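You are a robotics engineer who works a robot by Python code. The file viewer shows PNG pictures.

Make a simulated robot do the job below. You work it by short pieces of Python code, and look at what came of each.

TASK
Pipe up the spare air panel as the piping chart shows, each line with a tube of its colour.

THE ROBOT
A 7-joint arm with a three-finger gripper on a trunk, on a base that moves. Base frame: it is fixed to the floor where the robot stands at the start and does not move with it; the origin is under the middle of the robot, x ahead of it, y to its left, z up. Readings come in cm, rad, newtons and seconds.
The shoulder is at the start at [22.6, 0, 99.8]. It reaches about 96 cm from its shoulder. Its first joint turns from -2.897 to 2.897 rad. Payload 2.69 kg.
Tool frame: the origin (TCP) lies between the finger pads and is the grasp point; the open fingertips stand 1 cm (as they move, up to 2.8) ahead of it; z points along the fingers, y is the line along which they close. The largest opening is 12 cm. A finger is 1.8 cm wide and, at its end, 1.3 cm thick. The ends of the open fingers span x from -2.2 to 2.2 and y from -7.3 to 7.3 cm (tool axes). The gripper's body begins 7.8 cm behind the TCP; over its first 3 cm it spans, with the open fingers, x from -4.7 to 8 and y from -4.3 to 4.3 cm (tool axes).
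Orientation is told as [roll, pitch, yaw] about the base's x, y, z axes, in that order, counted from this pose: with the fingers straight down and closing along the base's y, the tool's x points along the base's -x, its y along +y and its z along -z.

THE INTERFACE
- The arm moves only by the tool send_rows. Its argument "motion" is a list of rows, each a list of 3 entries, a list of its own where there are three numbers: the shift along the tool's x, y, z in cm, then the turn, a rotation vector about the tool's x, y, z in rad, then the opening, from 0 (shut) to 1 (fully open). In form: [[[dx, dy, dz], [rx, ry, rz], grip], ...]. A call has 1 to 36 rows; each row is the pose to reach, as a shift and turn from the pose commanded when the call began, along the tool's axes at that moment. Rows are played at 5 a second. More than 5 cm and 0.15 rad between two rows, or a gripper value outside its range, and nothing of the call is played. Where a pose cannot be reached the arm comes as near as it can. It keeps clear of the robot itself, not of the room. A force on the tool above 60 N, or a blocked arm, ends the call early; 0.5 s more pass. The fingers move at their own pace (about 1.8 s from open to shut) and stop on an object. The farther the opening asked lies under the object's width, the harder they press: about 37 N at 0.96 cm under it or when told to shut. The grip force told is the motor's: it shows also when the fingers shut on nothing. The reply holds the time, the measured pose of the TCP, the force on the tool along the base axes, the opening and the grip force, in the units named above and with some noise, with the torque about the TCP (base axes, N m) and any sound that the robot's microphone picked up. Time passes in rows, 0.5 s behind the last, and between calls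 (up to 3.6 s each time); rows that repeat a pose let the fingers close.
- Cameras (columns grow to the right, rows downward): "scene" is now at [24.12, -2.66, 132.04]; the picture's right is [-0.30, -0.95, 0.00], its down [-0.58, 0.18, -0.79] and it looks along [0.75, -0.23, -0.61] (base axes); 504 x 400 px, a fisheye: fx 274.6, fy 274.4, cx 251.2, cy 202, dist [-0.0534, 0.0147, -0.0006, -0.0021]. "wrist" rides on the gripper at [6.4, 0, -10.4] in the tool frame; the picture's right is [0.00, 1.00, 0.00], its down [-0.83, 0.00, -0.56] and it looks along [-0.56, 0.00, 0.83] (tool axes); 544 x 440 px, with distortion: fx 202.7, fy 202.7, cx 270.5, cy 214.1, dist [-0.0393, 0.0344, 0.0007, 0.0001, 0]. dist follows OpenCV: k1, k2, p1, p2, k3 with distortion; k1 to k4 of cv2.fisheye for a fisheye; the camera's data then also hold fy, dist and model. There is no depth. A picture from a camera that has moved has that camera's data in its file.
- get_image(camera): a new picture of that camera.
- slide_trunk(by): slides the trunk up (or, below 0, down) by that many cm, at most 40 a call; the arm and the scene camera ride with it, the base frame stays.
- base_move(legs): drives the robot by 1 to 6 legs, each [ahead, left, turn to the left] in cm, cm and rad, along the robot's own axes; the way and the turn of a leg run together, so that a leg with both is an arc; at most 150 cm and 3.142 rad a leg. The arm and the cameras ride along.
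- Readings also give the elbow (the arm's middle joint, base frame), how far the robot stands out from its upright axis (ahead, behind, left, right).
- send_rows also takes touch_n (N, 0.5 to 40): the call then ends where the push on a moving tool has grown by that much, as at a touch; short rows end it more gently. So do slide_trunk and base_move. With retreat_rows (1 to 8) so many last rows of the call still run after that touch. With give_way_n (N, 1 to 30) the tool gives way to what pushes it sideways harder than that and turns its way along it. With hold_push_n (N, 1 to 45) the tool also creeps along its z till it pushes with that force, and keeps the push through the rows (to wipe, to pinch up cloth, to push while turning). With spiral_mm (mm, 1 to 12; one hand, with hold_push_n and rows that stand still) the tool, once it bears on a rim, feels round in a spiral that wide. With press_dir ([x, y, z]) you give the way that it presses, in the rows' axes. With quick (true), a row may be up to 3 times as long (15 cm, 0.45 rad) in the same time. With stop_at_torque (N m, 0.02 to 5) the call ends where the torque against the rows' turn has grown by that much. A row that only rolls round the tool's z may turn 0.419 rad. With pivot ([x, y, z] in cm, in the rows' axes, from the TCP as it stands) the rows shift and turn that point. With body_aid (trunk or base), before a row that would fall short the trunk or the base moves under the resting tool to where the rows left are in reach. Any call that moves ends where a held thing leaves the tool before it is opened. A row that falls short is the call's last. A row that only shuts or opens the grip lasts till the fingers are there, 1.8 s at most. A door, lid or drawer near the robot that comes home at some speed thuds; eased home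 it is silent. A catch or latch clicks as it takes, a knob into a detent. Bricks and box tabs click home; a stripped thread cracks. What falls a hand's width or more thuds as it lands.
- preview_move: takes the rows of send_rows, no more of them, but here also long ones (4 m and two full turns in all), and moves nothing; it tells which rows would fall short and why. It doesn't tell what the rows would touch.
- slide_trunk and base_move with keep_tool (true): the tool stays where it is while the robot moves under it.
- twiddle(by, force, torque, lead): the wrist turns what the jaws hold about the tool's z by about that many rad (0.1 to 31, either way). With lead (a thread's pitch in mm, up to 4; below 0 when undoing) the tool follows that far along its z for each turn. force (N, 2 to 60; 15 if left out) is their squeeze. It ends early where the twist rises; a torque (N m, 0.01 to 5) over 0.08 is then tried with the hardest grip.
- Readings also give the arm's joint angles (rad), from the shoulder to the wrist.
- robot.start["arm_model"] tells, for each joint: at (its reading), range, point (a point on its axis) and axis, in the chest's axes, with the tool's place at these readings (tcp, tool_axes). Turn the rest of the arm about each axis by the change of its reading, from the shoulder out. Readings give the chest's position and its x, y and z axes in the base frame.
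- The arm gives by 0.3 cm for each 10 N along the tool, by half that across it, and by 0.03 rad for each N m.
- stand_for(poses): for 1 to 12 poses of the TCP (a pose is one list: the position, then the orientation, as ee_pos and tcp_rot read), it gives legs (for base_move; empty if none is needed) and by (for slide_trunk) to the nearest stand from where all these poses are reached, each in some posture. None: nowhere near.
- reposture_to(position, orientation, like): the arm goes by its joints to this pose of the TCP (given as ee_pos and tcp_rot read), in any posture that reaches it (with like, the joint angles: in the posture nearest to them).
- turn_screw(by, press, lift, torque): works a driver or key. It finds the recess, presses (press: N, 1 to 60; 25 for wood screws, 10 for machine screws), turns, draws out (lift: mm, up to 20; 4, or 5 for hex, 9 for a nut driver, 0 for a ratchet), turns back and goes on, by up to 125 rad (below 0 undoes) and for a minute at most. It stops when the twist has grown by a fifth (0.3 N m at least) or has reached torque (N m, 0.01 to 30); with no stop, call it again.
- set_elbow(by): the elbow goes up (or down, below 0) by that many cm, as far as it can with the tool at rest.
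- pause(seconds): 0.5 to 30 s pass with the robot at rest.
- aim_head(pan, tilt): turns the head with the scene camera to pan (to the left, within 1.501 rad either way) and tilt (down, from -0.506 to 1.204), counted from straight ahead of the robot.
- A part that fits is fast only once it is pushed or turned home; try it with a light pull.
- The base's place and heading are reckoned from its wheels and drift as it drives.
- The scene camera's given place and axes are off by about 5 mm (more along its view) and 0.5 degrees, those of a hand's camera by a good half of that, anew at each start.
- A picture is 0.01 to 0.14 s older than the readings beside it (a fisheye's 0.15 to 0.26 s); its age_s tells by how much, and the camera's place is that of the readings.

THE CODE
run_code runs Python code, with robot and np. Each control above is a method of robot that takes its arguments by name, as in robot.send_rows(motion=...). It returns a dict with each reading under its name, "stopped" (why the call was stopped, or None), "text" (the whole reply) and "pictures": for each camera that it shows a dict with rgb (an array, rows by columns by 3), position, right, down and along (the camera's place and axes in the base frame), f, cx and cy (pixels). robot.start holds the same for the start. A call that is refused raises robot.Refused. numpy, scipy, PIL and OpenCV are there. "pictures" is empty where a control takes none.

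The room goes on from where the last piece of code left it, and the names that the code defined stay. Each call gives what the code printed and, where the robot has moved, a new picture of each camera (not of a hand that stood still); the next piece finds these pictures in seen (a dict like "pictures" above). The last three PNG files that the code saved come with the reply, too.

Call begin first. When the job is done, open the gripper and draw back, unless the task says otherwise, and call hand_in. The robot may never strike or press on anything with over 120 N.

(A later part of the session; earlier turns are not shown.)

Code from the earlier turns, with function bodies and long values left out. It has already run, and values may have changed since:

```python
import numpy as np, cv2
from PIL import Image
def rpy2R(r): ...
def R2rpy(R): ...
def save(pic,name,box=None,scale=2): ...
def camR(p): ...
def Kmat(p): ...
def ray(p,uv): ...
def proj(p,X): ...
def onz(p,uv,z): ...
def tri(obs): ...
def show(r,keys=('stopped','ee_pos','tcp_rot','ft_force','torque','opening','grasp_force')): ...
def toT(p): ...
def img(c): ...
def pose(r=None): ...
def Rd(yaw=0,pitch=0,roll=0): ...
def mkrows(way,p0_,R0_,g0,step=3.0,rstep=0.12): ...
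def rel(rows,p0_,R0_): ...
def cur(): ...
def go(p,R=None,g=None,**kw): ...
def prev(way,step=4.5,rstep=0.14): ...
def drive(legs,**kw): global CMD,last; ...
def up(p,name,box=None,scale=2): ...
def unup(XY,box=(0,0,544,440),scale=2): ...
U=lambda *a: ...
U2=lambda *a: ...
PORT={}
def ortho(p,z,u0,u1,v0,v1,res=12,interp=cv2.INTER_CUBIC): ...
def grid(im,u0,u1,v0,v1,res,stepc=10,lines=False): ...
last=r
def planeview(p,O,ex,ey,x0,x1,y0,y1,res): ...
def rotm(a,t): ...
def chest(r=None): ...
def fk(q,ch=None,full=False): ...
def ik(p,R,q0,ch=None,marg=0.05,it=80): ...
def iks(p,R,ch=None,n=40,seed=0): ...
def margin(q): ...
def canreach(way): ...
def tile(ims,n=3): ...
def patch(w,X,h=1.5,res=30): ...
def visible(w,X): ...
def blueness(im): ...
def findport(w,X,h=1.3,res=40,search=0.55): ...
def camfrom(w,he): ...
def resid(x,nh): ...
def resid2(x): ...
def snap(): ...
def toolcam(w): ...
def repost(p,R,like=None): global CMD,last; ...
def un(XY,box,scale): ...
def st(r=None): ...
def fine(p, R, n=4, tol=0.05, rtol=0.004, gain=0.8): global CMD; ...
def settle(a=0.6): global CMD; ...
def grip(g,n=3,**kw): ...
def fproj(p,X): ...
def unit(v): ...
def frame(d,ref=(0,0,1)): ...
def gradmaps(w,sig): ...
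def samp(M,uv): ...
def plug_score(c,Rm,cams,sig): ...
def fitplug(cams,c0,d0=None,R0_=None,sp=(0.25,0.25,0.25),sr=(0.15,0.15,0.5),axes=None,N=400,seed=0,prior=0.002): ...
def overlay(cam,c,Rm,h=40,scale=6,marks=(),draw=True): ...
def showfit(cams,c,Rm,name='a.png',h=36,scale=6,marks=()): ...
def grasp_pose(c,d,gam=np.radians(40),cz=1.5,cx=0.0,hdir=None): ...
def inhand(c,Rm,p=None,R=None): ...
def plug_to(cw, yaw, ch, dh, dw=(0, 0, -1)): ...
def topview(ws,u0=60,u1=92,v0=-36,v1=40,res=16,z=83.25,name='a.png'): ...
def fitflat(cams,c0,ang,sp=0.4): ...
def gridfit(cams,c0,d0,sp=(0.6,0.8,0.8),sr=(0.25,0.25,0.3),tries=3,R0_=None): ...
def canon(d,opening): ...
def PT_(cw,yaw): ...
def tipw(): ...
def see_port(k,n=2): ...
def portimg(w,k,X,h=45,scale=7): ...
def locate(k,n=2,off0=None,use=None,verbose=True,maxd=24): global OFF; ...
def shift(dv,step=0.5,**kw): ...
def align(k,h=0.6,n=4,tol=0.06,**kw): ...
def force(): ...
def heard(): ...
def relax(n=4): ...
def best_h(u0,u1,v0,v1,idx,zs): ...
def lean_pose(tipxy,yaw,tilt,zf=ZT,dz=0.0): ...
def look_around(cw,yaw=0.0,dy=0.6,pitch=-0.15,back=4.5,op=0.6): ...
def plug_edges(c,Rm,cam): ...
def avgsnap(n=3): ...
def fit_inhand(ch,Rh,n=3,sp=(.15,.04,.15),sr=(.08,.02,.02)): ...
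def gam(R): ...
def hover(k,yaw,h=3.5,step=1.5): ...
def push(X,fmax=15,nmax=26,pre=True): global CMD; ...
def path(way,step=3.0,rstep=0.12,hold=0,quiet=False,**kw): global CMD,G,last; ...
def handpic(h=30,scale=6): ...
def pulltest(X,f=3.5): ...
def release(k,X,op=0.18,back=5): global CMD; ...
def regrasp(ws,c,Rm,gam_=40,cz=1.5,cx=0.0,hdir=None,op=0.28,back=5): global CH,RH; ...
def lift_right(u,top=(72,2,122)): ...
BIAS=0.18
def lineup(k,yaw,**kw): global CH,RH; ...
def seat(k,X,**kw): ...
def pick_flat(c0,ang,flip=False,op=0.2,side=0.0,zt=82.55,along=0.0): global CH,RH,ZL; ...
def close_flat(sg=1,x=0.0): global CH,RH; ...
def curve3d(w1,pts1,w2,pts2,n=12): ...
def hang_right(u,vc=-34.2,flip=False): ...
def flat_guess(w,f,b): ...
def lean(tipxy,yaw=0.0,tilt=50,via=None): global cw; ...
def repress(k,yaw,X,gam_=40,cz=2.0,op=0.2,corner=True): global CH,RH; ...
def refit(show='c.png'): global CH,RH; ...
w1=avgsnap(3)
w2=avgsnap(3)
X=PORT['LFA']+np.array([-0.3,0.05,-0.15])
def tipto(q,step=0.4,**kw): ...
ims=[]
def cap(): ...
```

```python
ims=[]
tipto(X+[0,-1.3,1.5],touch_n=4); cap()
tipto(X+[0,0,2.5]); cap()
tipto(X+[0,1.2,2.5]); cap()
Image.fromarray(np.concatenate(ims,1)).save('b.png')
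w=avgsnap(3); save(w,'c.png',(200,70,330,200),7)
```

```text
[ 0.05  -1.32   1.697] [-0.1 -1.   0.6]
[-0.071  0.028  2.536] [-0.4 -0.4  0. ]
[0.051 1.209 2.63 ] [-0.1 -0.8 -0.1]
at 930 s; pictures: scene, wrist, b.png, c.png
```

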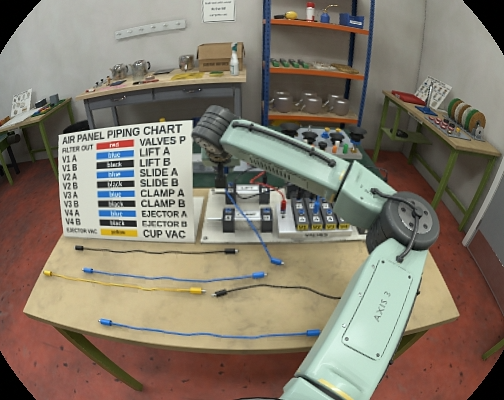

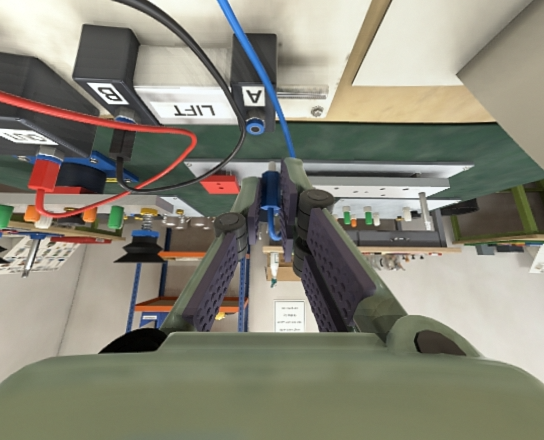

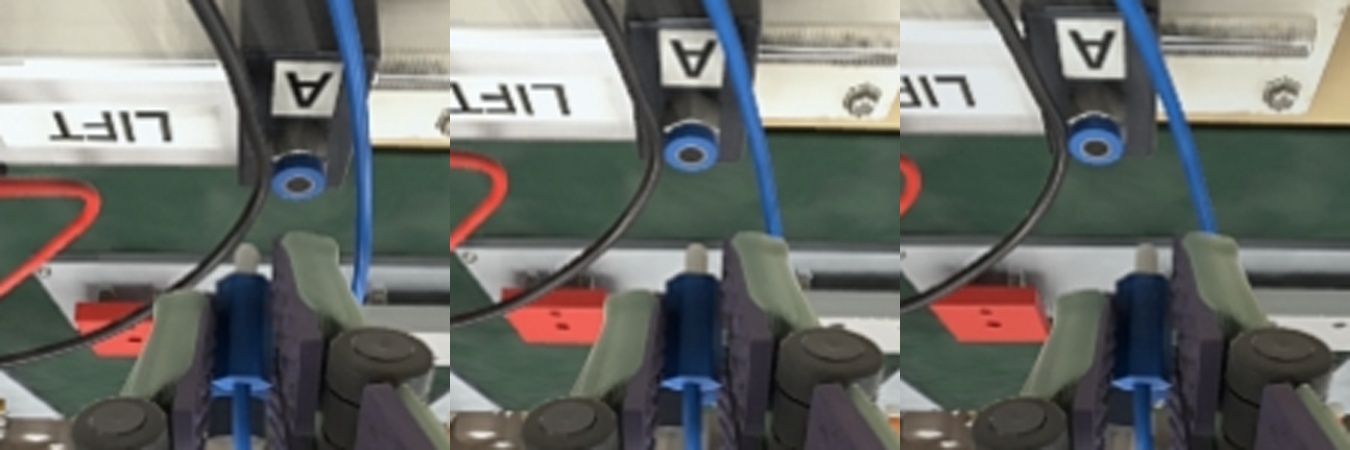

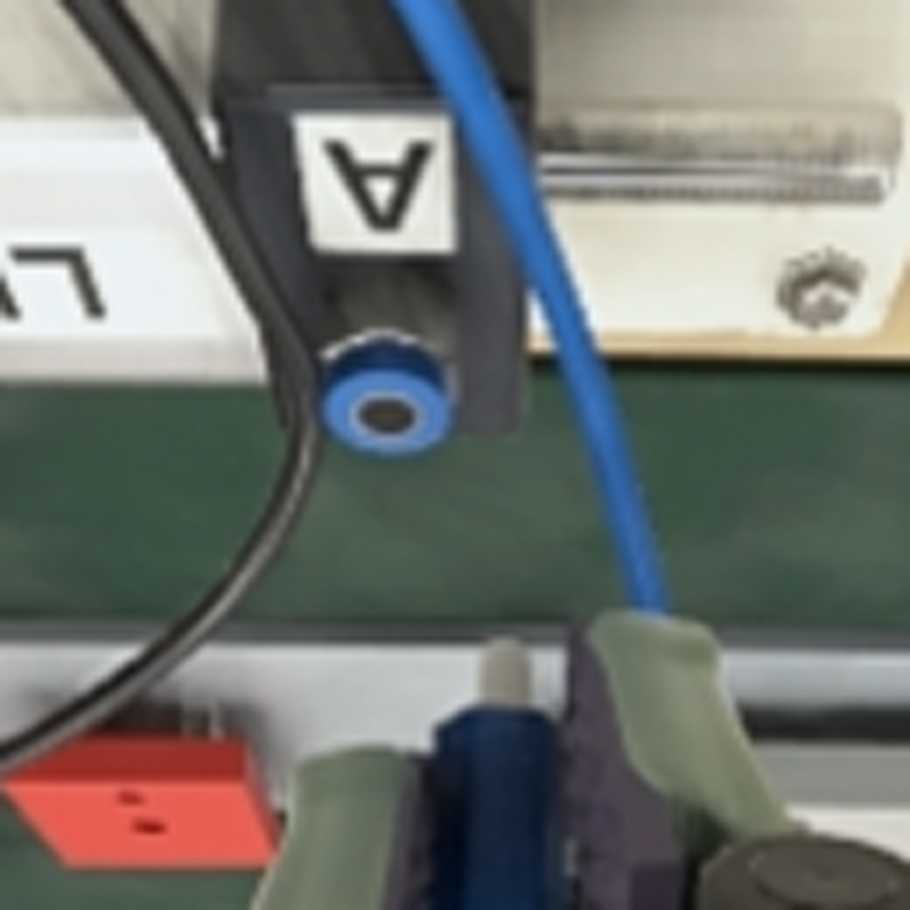

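```python
print(BIAS); OFF=np.array([-0.4,0.06,-0.14])
hover('LFA',0.02,h=2.5); refit()
X=lineup('LFA',0.02,use=['LFA']); print(X)
Image.open('a.png').save('b.png')
ok=seat('LFA',X,op=0.17)
```

```text
0.18
t 930.9 P [105.188  26.168  94.93 ] rpy [-0.002 -0.74   0.019] F [-0.2  0.1 -0.2] open 1.39 gf 36.7 q [ 0.78  1.74 -1.37  1.78  1.15 -1.34  1.04] elb [ 68.  -3. 106.]
[([-0.02, 0.03, 1.89], 42.5, 0.226), ([-0.03, 0.03, 1.91], 43.2, 0.226), ([-0.04, 0.03, 1.92], 43.5, 0.226)] was [-0.024  0.047  1.891] 42.6
off [-0.402  0.104 -0.142] rot [0. 0. 0.] sd [0.243 0.016 0.177] {'LFA': [-0.0, 0.0]}
in hand [-0.033  0.026  1.919] 43.3 0.227 was [-0.031  0.033  1.913] 43.2
off [-0.42   0.102 -0.168] rot [0. 0. 0.] sd [0.25  0.017 0.167] {'LFA': [0.0, 0.0]}
  tip error [ 0.155  0.083 -0.074]
off [-0.368  0.057 -0.083] rot [0. 0. 0.] sd [0.261 0.016 0.157] {'LFA': [0.0, -0.0]}
  tip error [-0.11  -0.021  0.08 ] axis [-0.014  0.006 -1.   ]
[106.484  26.107  88.919]
0 [ 0.133 -0.058  0.049] [ 0.1  0.  -0. ] 1.39 []
1 [ 0.194 -0.023 -0.121] [-0.1  0.  -0.4] 1.39 []
2 [ 0.303 -0.152 -0.389] [ 0.5 -0.8  1. ] 1.39 []
3 [ 0.136 -0.047 -0.478] [ 0.4 -2.3  2.8] 1.39 []
4 [ 0.208 -0.068 -0.365] [ 0.8 -0.9  4.5] 1.39 []
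5 [ 0.107 -0.034 -0.57 ] [1.3 0.9 6. ] 1.39 []
6 [ 0.114 -0.036 -0.597] [1.5 1.2 6.9] 1.39 []
7 [ 0.121 -0.132 -0.703] [1.7 1.3 9.2] 1.39 []
8 [ 0.097 -0.128 -0.745] [-0.7 -0.5 11.2] 1.39 []
9 [ 0.144 -0.036 -0.991] [-1.1 -1.1  9.2] 1.39 ['heard: snap']
10 [ 0.198 -0.113 -1.206] [-1.  -1.3  9.5] 1.39 []
11 [ 0.192 -0.107 -1.213] [-0.7 -1.4 12. ] 1.39 []
12 [ 0.198 -0.108 -1.214] [-0.4  0.4 15.2] 1.39 []
snapped True
pull [-2.8  1.6 -5.2] moved [-0.015 -0.001  0.012] []
holds True
relaxed [ 0.6 -1.9  0.7]
t 958.1 P [102.116  25.777  95.13 ] rpy [-0.006 -0.742  0.021] F [ 0.3 -0.1  0. ] open 2.04 gf 0.0 q [ 0.83  1.73 -1.35  1.89  1.14 -1.37  1.09] elb [ 67.  -4. 106.]
at 958 s; pictures: scene, wrist, c.png, b.png, a.png
```

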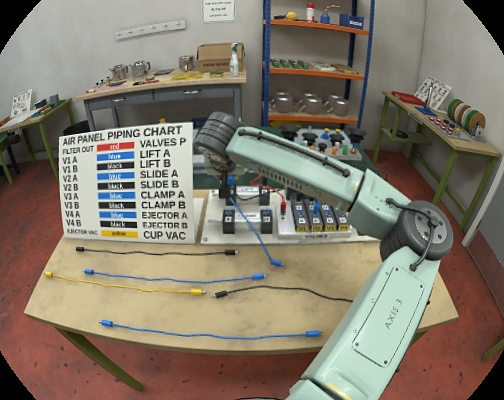

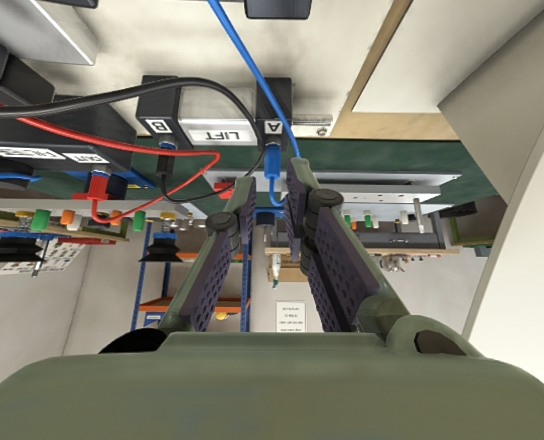

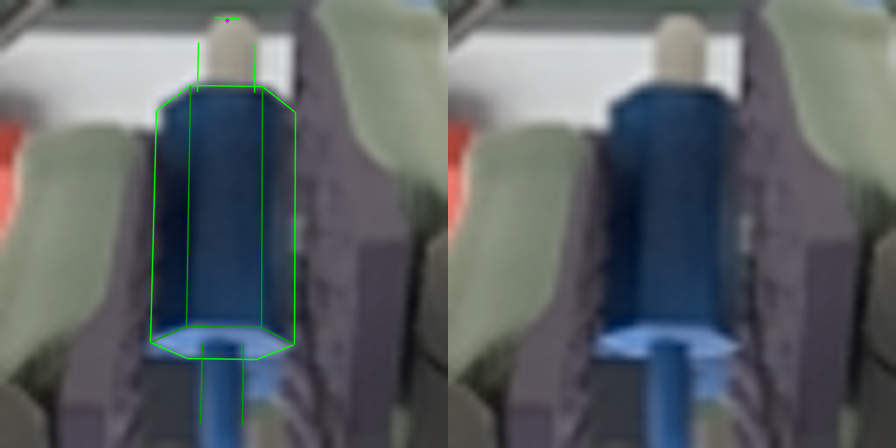

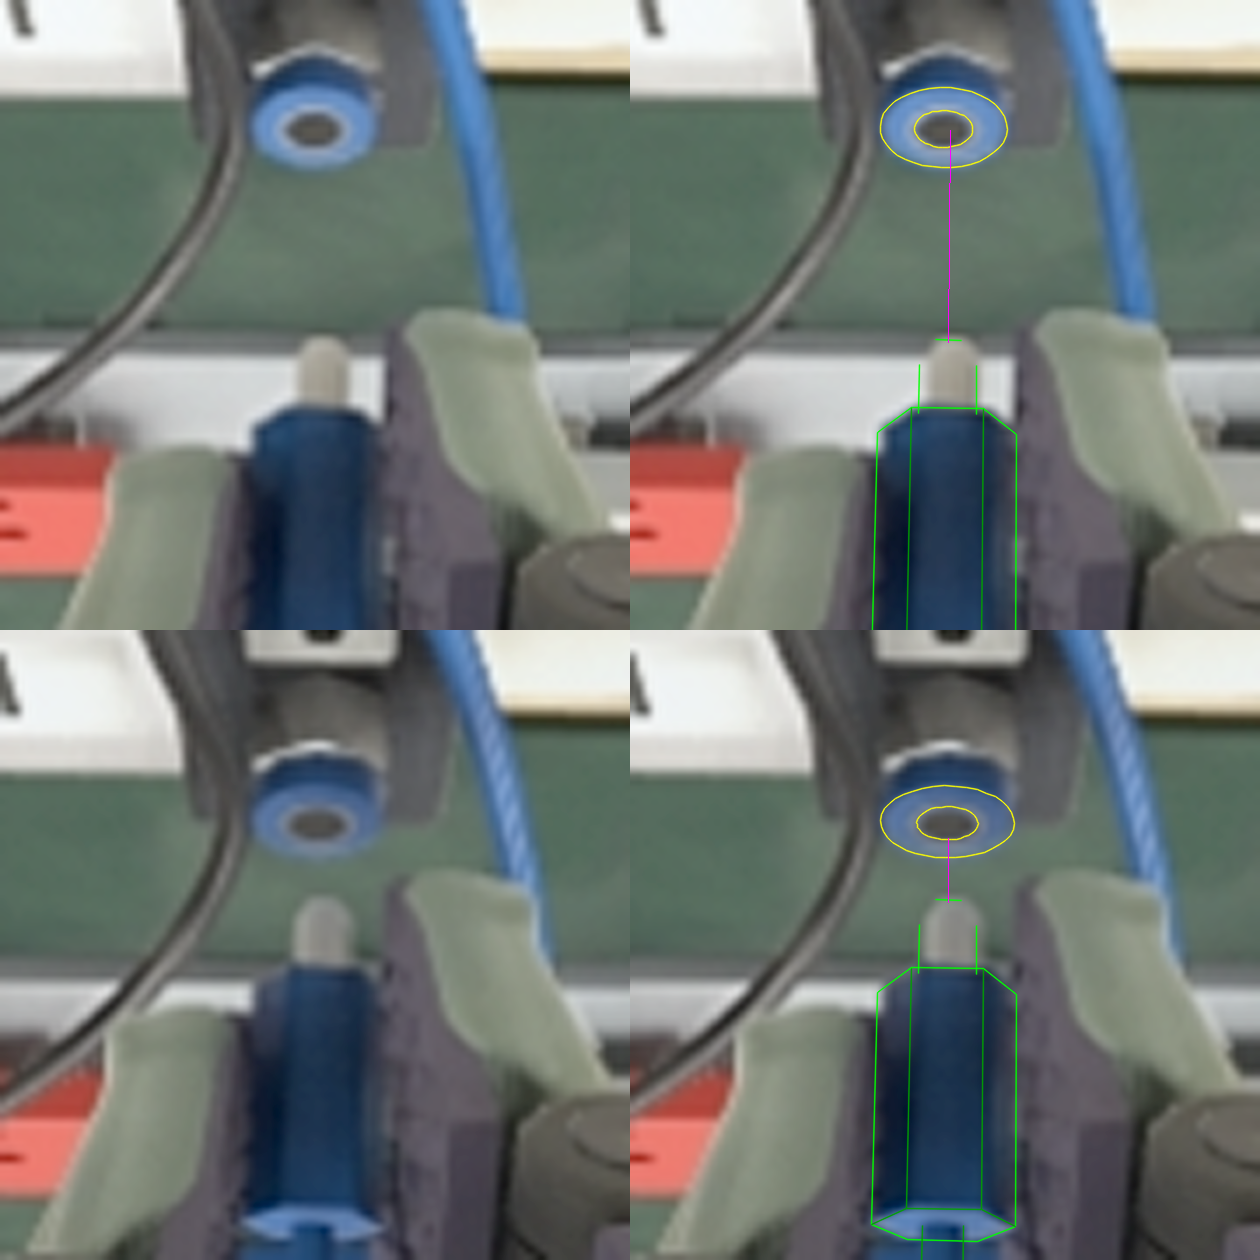

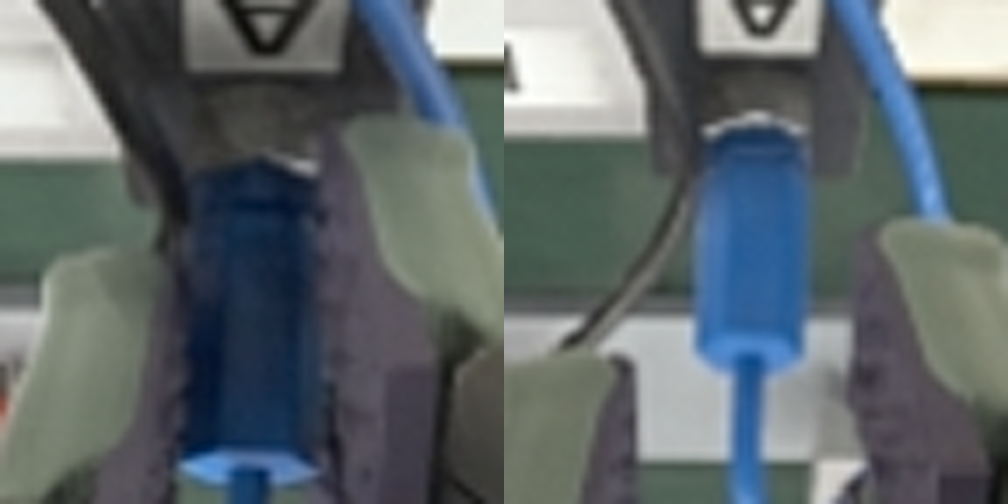

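```python
p,R=cur()
path([(p+[-6,-2,6],R),((84,14,102),Rd(0,-0.2),0.6)],step=2,hold=2); settle()
w=snap(); save(w,'b.png',None,2)
```

```text
t 961.3 P [ 84.23   13.972 101.86 ] rpy [ 0.004 -0.199  0.003] F [-0.4  0.   0.2] open 7.17 gf 0.1 q [ 1.17  1.86 -1.07  1.92  1.88 -1.78  0.87] elb [ 57. -11. 111.]
at 961 s; pictures: scene, wrist, b.png
```

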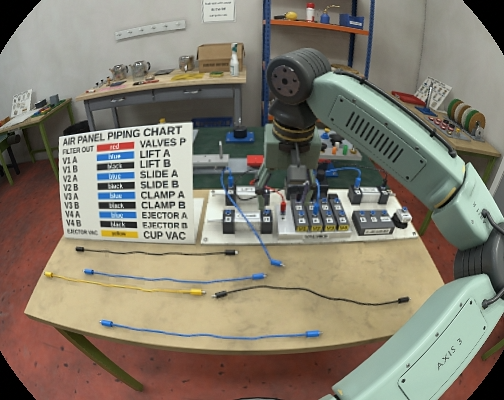

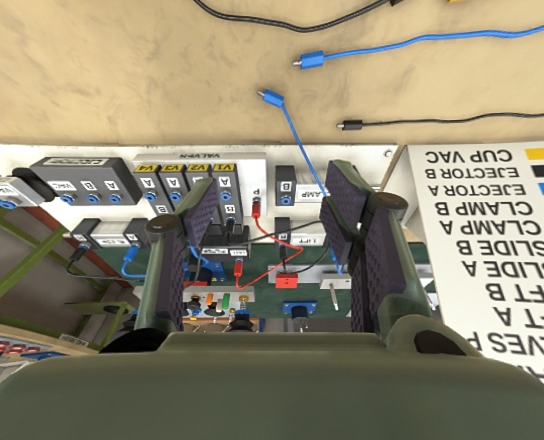

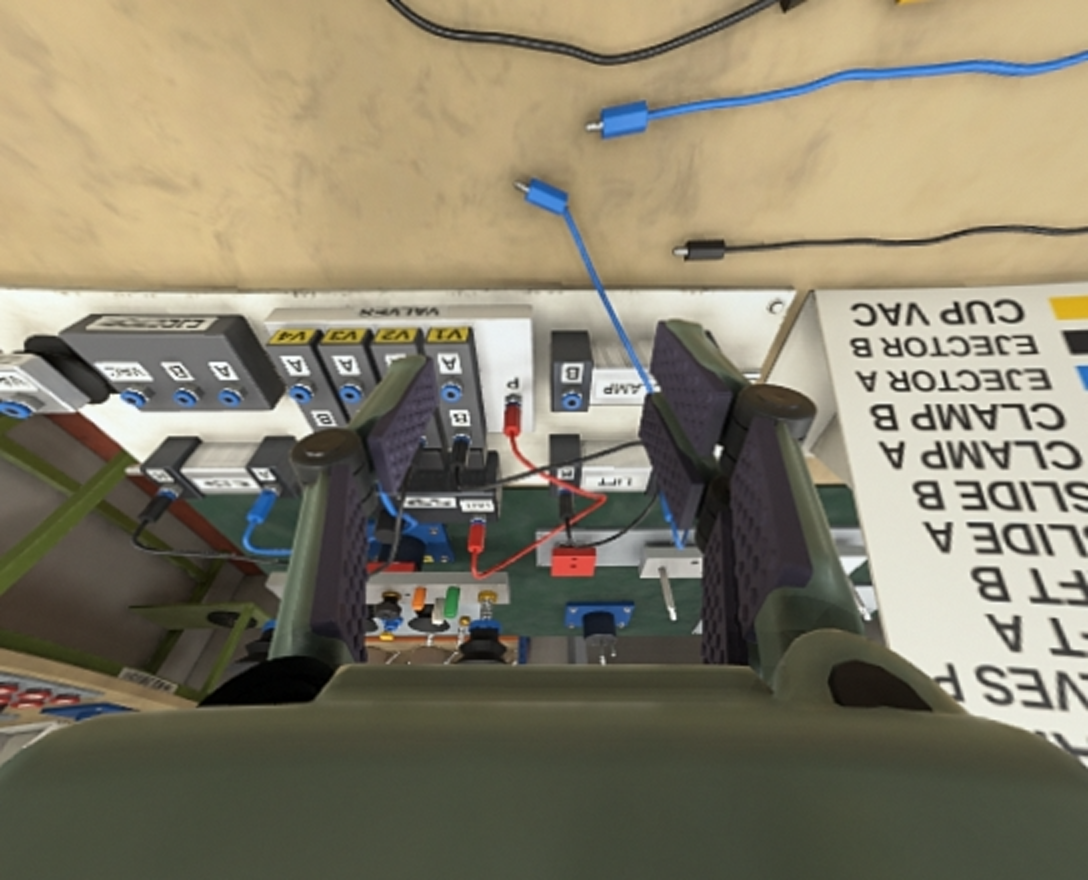

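```python
c0,ang=flat_guess(w,(264.5,94),(282.5,101.5))
res=pick_flat(c0,ang,op=0.2,along=-0.3)
```

```text
guess [83.452 14.421 83.2  ] -1.912540315559506
plug [83.557 14.422 83.149] [-0.379 -0.926  0.001] 0.218
plug [83.596 14.305 83.147] [-0.386 -0.923  0.002] 0.211
t 968.1 P [83.669 14.653 84.86 ] rpy [-0.001 -0.003  1.18 ] F [-0.6 -0.7  0.4] open 2.42 gf 0.1 q [ 1.13  1.65 -1.4   2.02  1.72 -1.69 -0.27] elb [ 59. -11. 104.]
   > stopped in row 13: the force on the tool changed by as much as was asked; the commanded pose now lies on the row's line, as far along as the tool got
down at [83.669 14.653 84.86 ] expected [83.712 14.582 84.77 ] touched True
t 970.0 P [83.726 14.482 84.8  ] rpy [ 0.    -0.003  1.181] F [-0.  -0.  -0.1] open 1.37 gf 36.6 q [ 1.13  1.65 -1.4   2.02  1.72 -1.69 -0.27] elb [ 59. -12. 103.]
in hand [0.225 0.013 1.652] [ 1.    -0.003 -0.001] 0.173
at 970 s; pictures: scene, wrist, a.png
```

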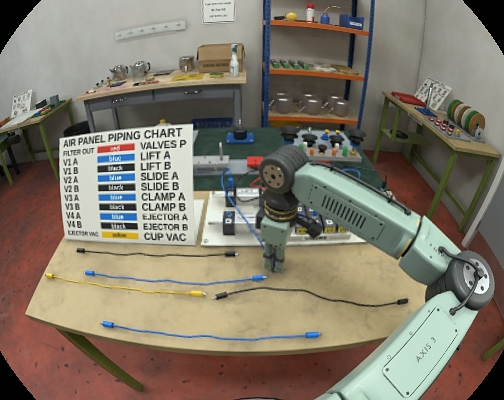

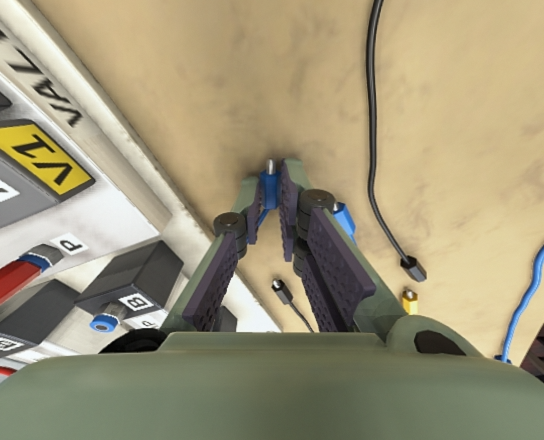

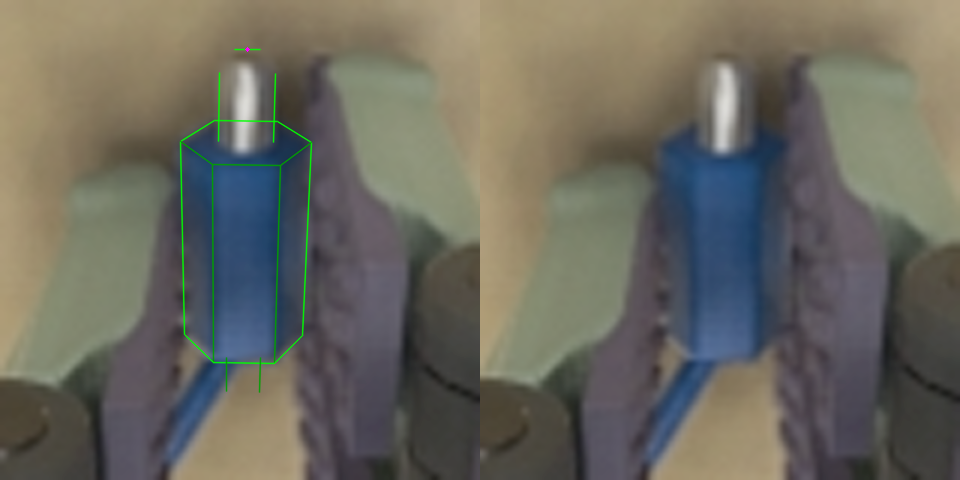

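```python
out=lean((87.7,16.3),0.15,via=[((84.5,15.5,88),Rd(0.3,-0.3))])
if out: ws,c,Rm=out
```

```text
t 978.5 P [87.873 16.312 85.4  ] rpy [-0.005 -0.873  0.153] F [-0.9 -0.4 -0.6] open 1.37 gf 36.7 q [ 1.42  1.42 -1.48  2.48  0.85 -1.21  0.97] elb [ 49. -15.  94.]
   > stopped in row 9: the force on the tool changed by as much as was asked; the commanded pose now lies on the row's line, as far along as the tool got
set at [87.873 16.312 85.4  ] planned [87.802 16.308 85.629] True
leaning [88.704 15.999 83.895] [-0.617 -0.504 -0.605] incl 37.0 0.25 tip z 82.44620545944348
at 987 s; pictures: scene, wrist, b.png, c.png
```

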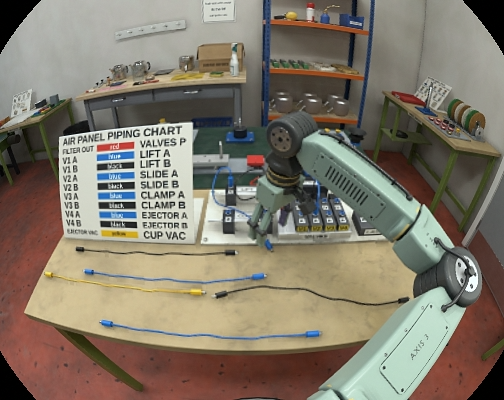

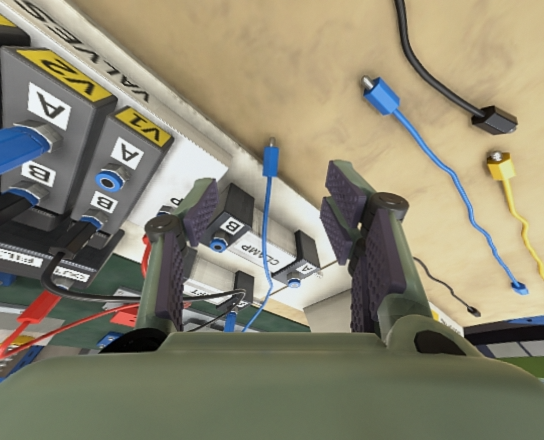

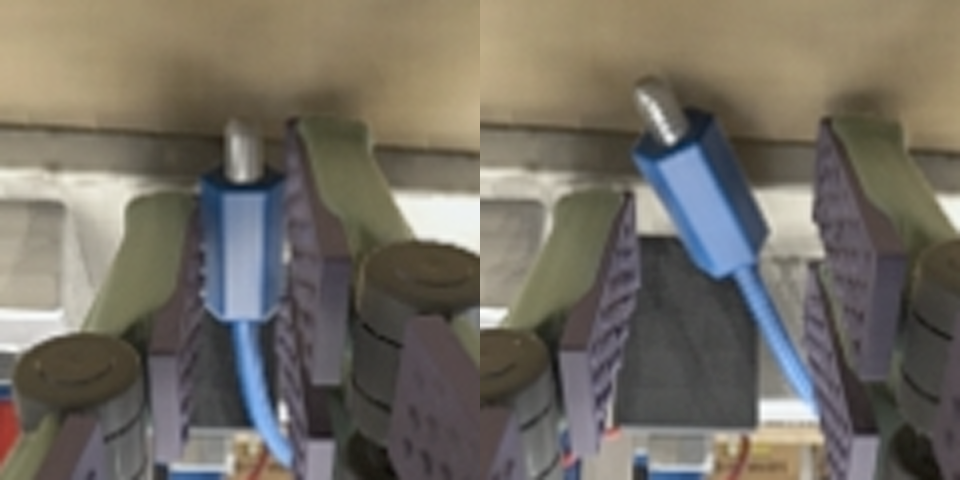

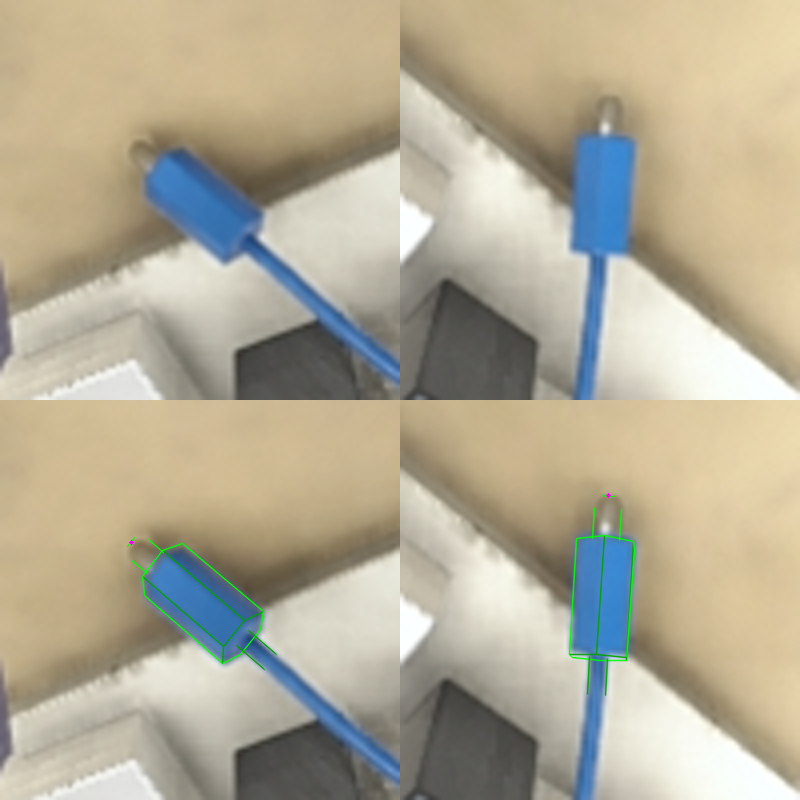

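```python
ok=regrasp(ws,c,Rm,gam_=50,cx=0.05,cz=1.85,op=0.2,back=4.5); print(ok)
```

```text
refit [88.857 16.003 83.944] [0.152 0.003 0.049] [-0.625 -0.5   -0.6  ] 0.258
t 990.5 P [88.879 16.055 85.99 ] rpy [-0.003  0.058  0.674] F [ 0.8 -0.9  2.6] open 2.42 gf 0.1 q [ 0.96  1.75 -1.46  1.79  1.78 -1.69  0.17] elb [ 64.  -8. 107.]
before closing [-0.069 -0.021  2.046] [0.764 0.001 0.645]
t 992.1 P [88.98  16.289 85.81 ] rpy [-0.001  0.052  0.675] F [-0.1  0.1  2.3] open 1.26 gf 36.8 q [ 0.96  1.75 -1.46  1.8   1.78 -1.69  0.17] elb [ 64.  -8. 106.]
in hand [-0.033  0.026  2.184] 52.5 0.219
True
at 992 s; pictures: scene, wrist, a.png
```

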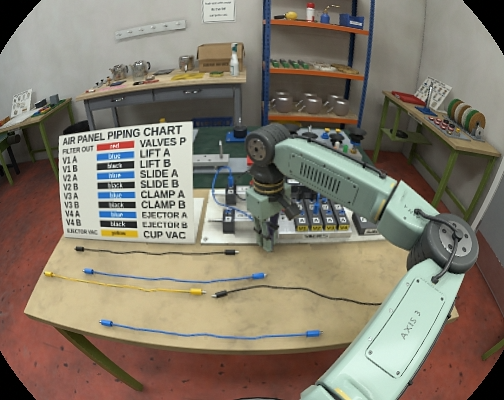

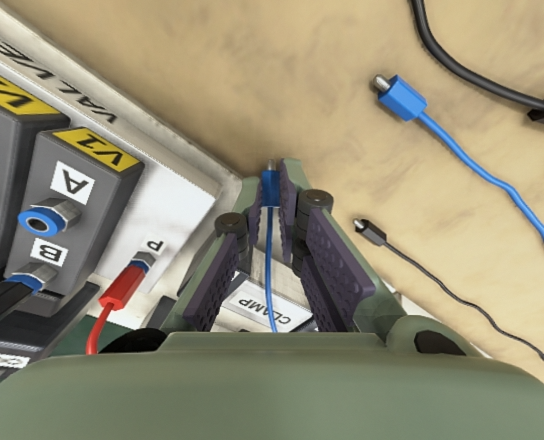

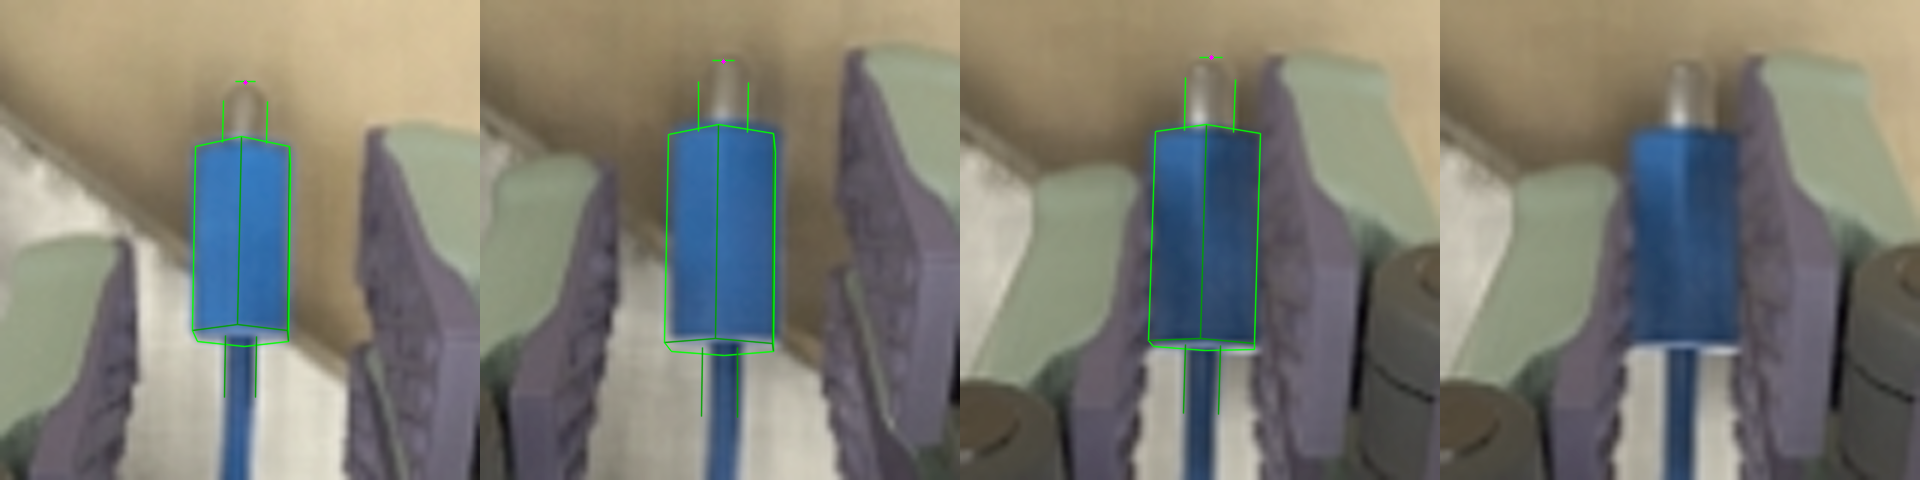

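```python
p,R=cur()
way=[(p+[-0.5,-0.3,4],R),PT_((89,10,98),0.3),PT_((92,5,108),0.2),PT_((96,6,106),0.15),PT_((95,7.5,99),0.1)]
ok,t=canreach(way); print(t)
if ok:
    path(way[:3],step=1.3,rstep=0.08,hold=3,touch_n=8); s1=img('scene'); w1=snap()
    path(way[3:],step=1.2,rstep=0.08,hold=2,touch_n=8)
    OFF=np.array([-0.42,0.0,-0.15])
    hover('V1A',0.1); refit(); s2=img('scene')
    Image.fromarray(np.concatenate([cv2.resize(s['rgb'][100:300,160:380],None,fx=4,fy=4,interpolation=cv2.INTER_CUBIC) for s in(s1,s2)],1)).save('b.png')
```

```text
every row is in reach
t 1003.6 P [ 90.366   4.832 109.3  ] rpy [-0.032 -0.92   0.224] F [0.5 0.1 0.2] open 1.26 gf 36.9 q [ 1.49  1.66 -0.93  2.04  1.57 -1.26  0.44] elb [ 46. -16. 105.]
t 1008.9 P [ 93.267   7.307 100.38 ] rpy [-0.034 -0.917  0.13 ] F [-0.   0.3 -0.4] open 1.26 gf 36.8 q [ 1.44  1.6  -1.15  2.18  1.25 -1.18  0.7 ] elb [ 48. -16. 102.]
t 1010.0 P [92.464  7.677 96.08 ] rpy [-0.034 -0.917  0.13 ] F [-0.   0.3  0. ] open 1.26 gf 36.6 q [ 1.47  1.56 -1.22  2.24  1.18 -1.15  0.73] elb [ 47. -16. 100.]
[([-0.06, 0.03, 2.26], 50.2, 0.234), ([-0.08, 0.03, 2.31], 53.3, 0.237), ([-0.08, 0.03, 2.4], 58.3, 0.24)] was [-0.033  0.026  2.184] 52.5
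at 1010 s; pictures: scene, wrist, c.png, b.png
```

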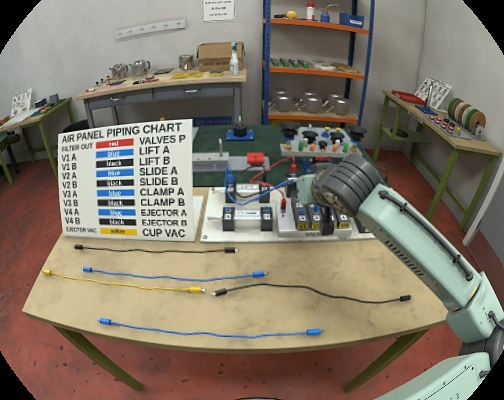

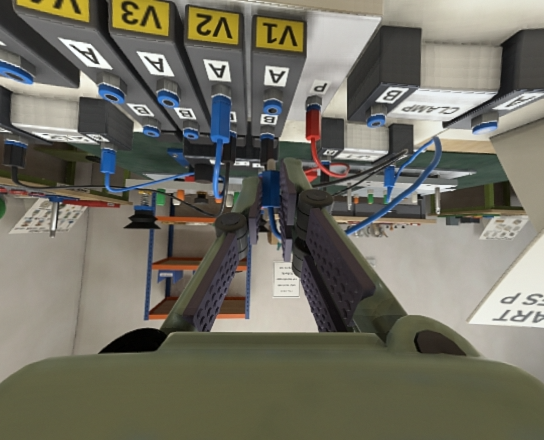

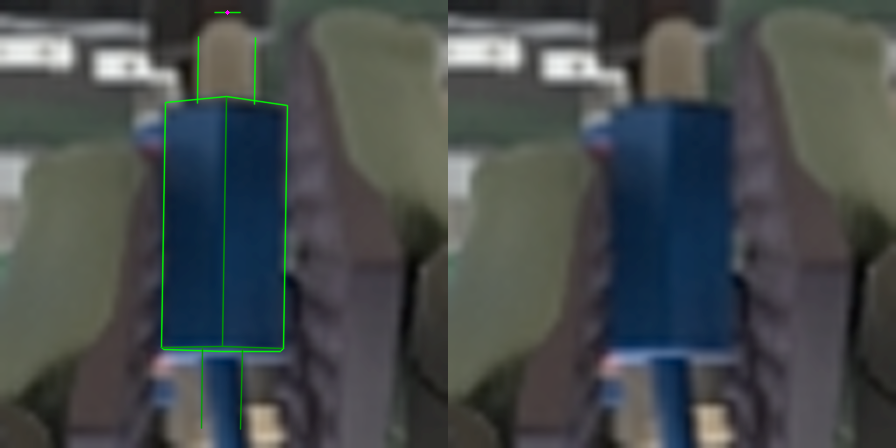

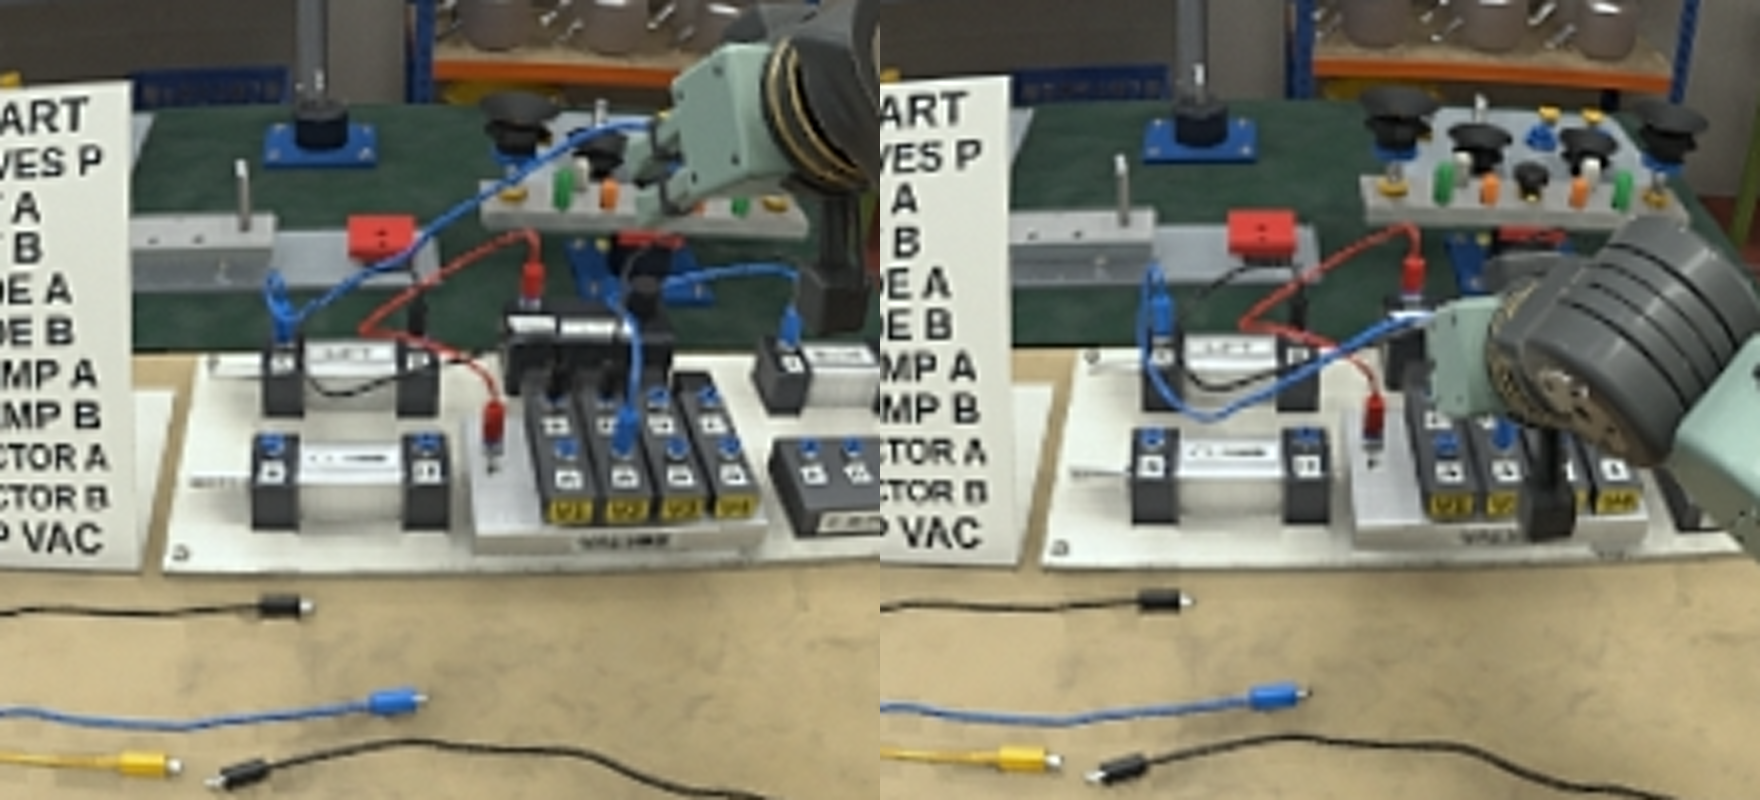

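```python
CH=np.array([-0.06,0.03,2.25]); g=np.radians(53); RH=canon((np.sin(g),0,np.cos(g)),last['opening'])
hover('V1A',0.1)
X=lineup('V1A',0.1); print(X)
Image.open('a.png').save('b.png')
ok=seat('V1A',X,op=0.17)
```

```text
t 1010.7 P [92.369  7.456 96.14 ] rpy [-0.006 -0.927  0.107] F [-0.1  0.3 -0.6] open 1.26 gf 37.2 q [ 1.48  1.54 -1.22  2.24  1.18 -1.14  0.72] elb [ 47. -16.  99.]
off [-0.522 -0.056 -0.183] rot [-0.005  0.    -0.001] sd [0.026 0.013 0.018] {'V1A': [-0.0, -0.0], 'V3A': [0.1, -0.1], 'V4A': [0.0, 0.1], 'CLB': [0.1, 0.1]}
in hand [-0.09   0.032  2.322] 53.8 0.237 was [-0.06  0.03  2.25] 53.0
off [-0.573 -0.084 -0.245] rot [-0.006 -0.     0.003] sd [0.058 0.013 0.029] {'V1A': [-0.0, 0.1], 'V3A': [0.1, -0.1], 'V4A': [-0.1, -0.0]}
  tip error [-0.053 -0.066 -0.023]
off [-0.467 -0.113 -0.238] rot [-0.002 -0.     0.002] sd [0.137 0.062 0.067] {'V3A': [0.0, 0.1], 'V4A': [-0.0, -0.1]}
  tip error [0.008 0.023 0.089] axis [-0.005 -0.001 -1.   ]
[94.206  7.635 89.026]
0 [0.189 0.196 0.191] [-0.3  0.2 -0. ] 1.26 []
1 [ 0.168  0.112 -0.109] [ 0.5 -0.  -0.2] 1.26 []
2 [ 0.283  0.127 -0.231] [2.5 0.7 1. ] 1.26 []
3 [ 0.324  0.186 -0.361] [ 1.  -0.1  2.8] 1.26 []
4 [ 0.223  0.168 -0.411] [0.9 0.2 3.6] 1.26 []
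5 [ 0.215  0.154 -0.388] [0.6 0.3 5. ] 1.26 []
6 [ 0.237  0.225 -0.484] [-1.  -0.7  7.9] 1.26 []
7 [ 0.343  0.182 -0.626] [-0.6 -0.4  9.2] 1.26 []
8 [ 0.302  0.284 -0.776] [-2.9 -0.3 11.4] 1.26 []
9 [ 0.259  0.185 -0.93 ] [-1.3 -0.2  9.1] 1.26 ['heard: snap']
10 [ 0.31   0.217 -1.139] [1.5 0.1 9.3] 1.26 []
11 [ 0.304  0.216 -1.137] [ 0.3 -0.2 13.2] 1.26 []
12 [ 0.309  0.22  -1.137] [ 2.4  0.2 15.5] 1.26 []
snapped True
pull [-1.8 -0.6 -6.4] moved [ 0.025 -0.123  0.032] []
holds True
relaxed [-1.2 -0.   0.7]
t 1034.9 P [88.667  7.159 94.35 ] rpy [ 0.009 -0.931  0.097] F [ 0.4  0.3 -0.4] open 2.06 gf 0.1 q [ 1.59  1.52 -1.21  2.35  1.21 -1.12  0.73] elb [ 43. -17.  98.]
at 1035 s; pictures: scene, wrist, b.png, a.png
```

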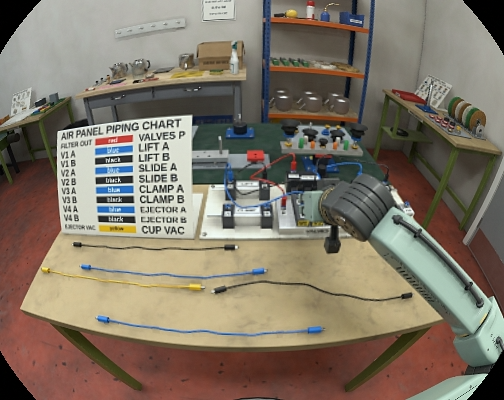

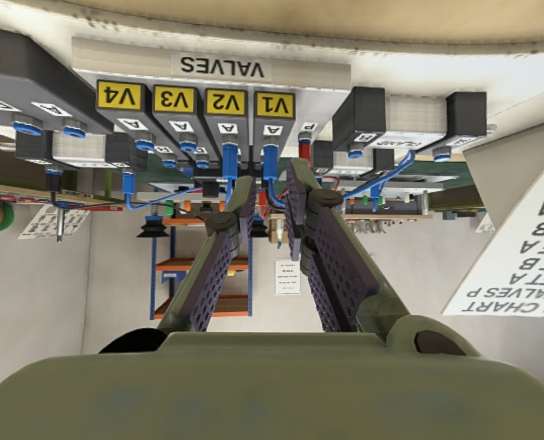

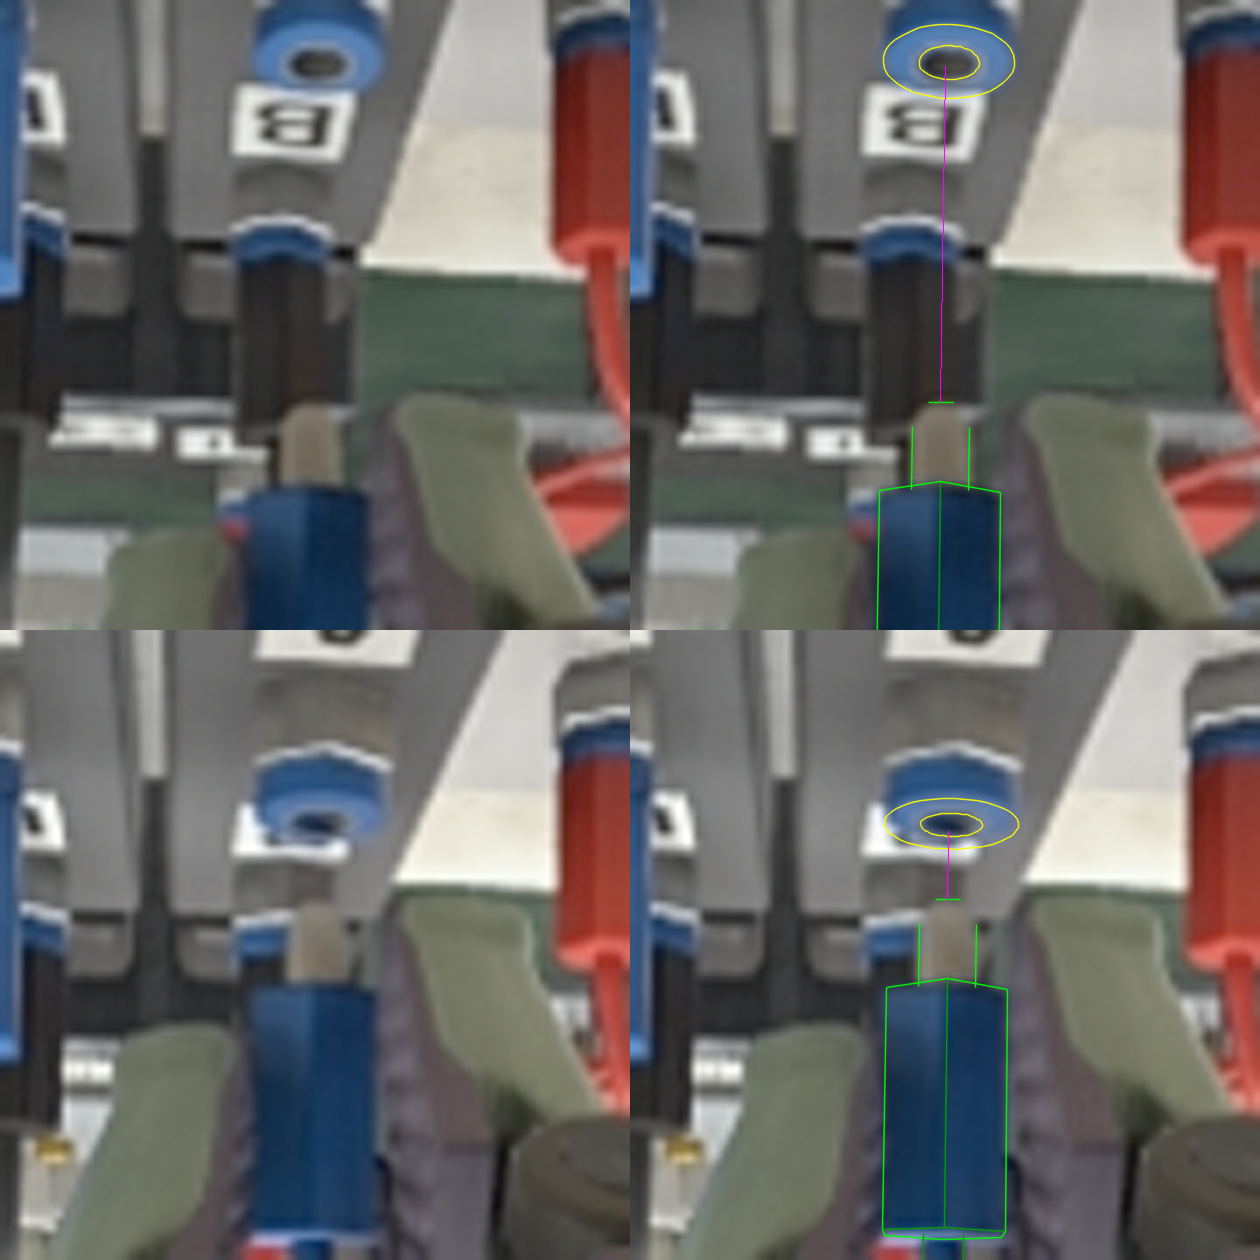

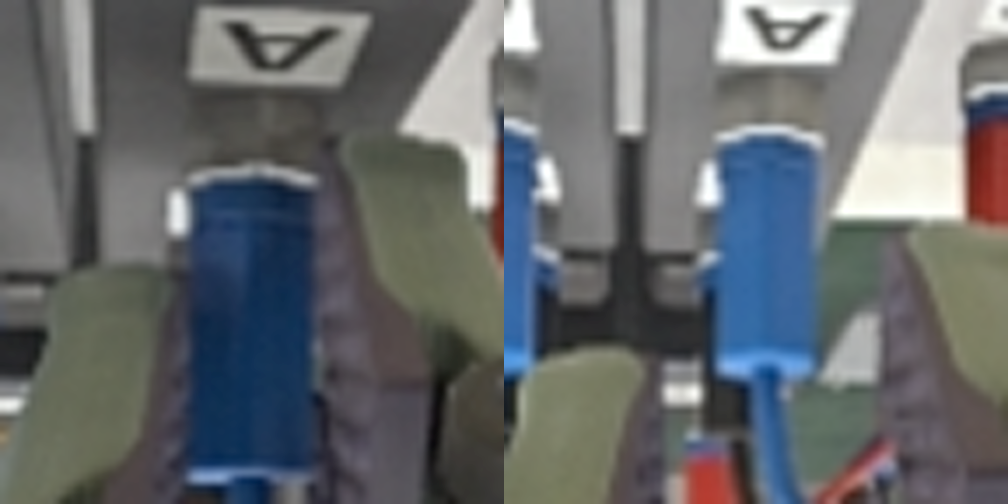

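```python
p,R=cur()
path([(p+[-5,0,5],R),((74,-10,100),Rd(0.9,-0.1),0.6),((71,-13,96),Rd(1.5,0))],step=2.5,hold=2); settle()
w=snap(); save(w,'b.png',None,2)
```

```text
t 1039.2 P [ 70.731 -12.918  96.19 ] rpy [0.005 0.007 1.494] F [-0.  -0.  -0.2] open 7.25 gf 0.0 q [ 1.79  1.87 -1.22  1.83  1.96 -1.83 -1.35] elb [ 36. -15. 109.]
at 1039 s; pictures: scene, wrist, b.png
```

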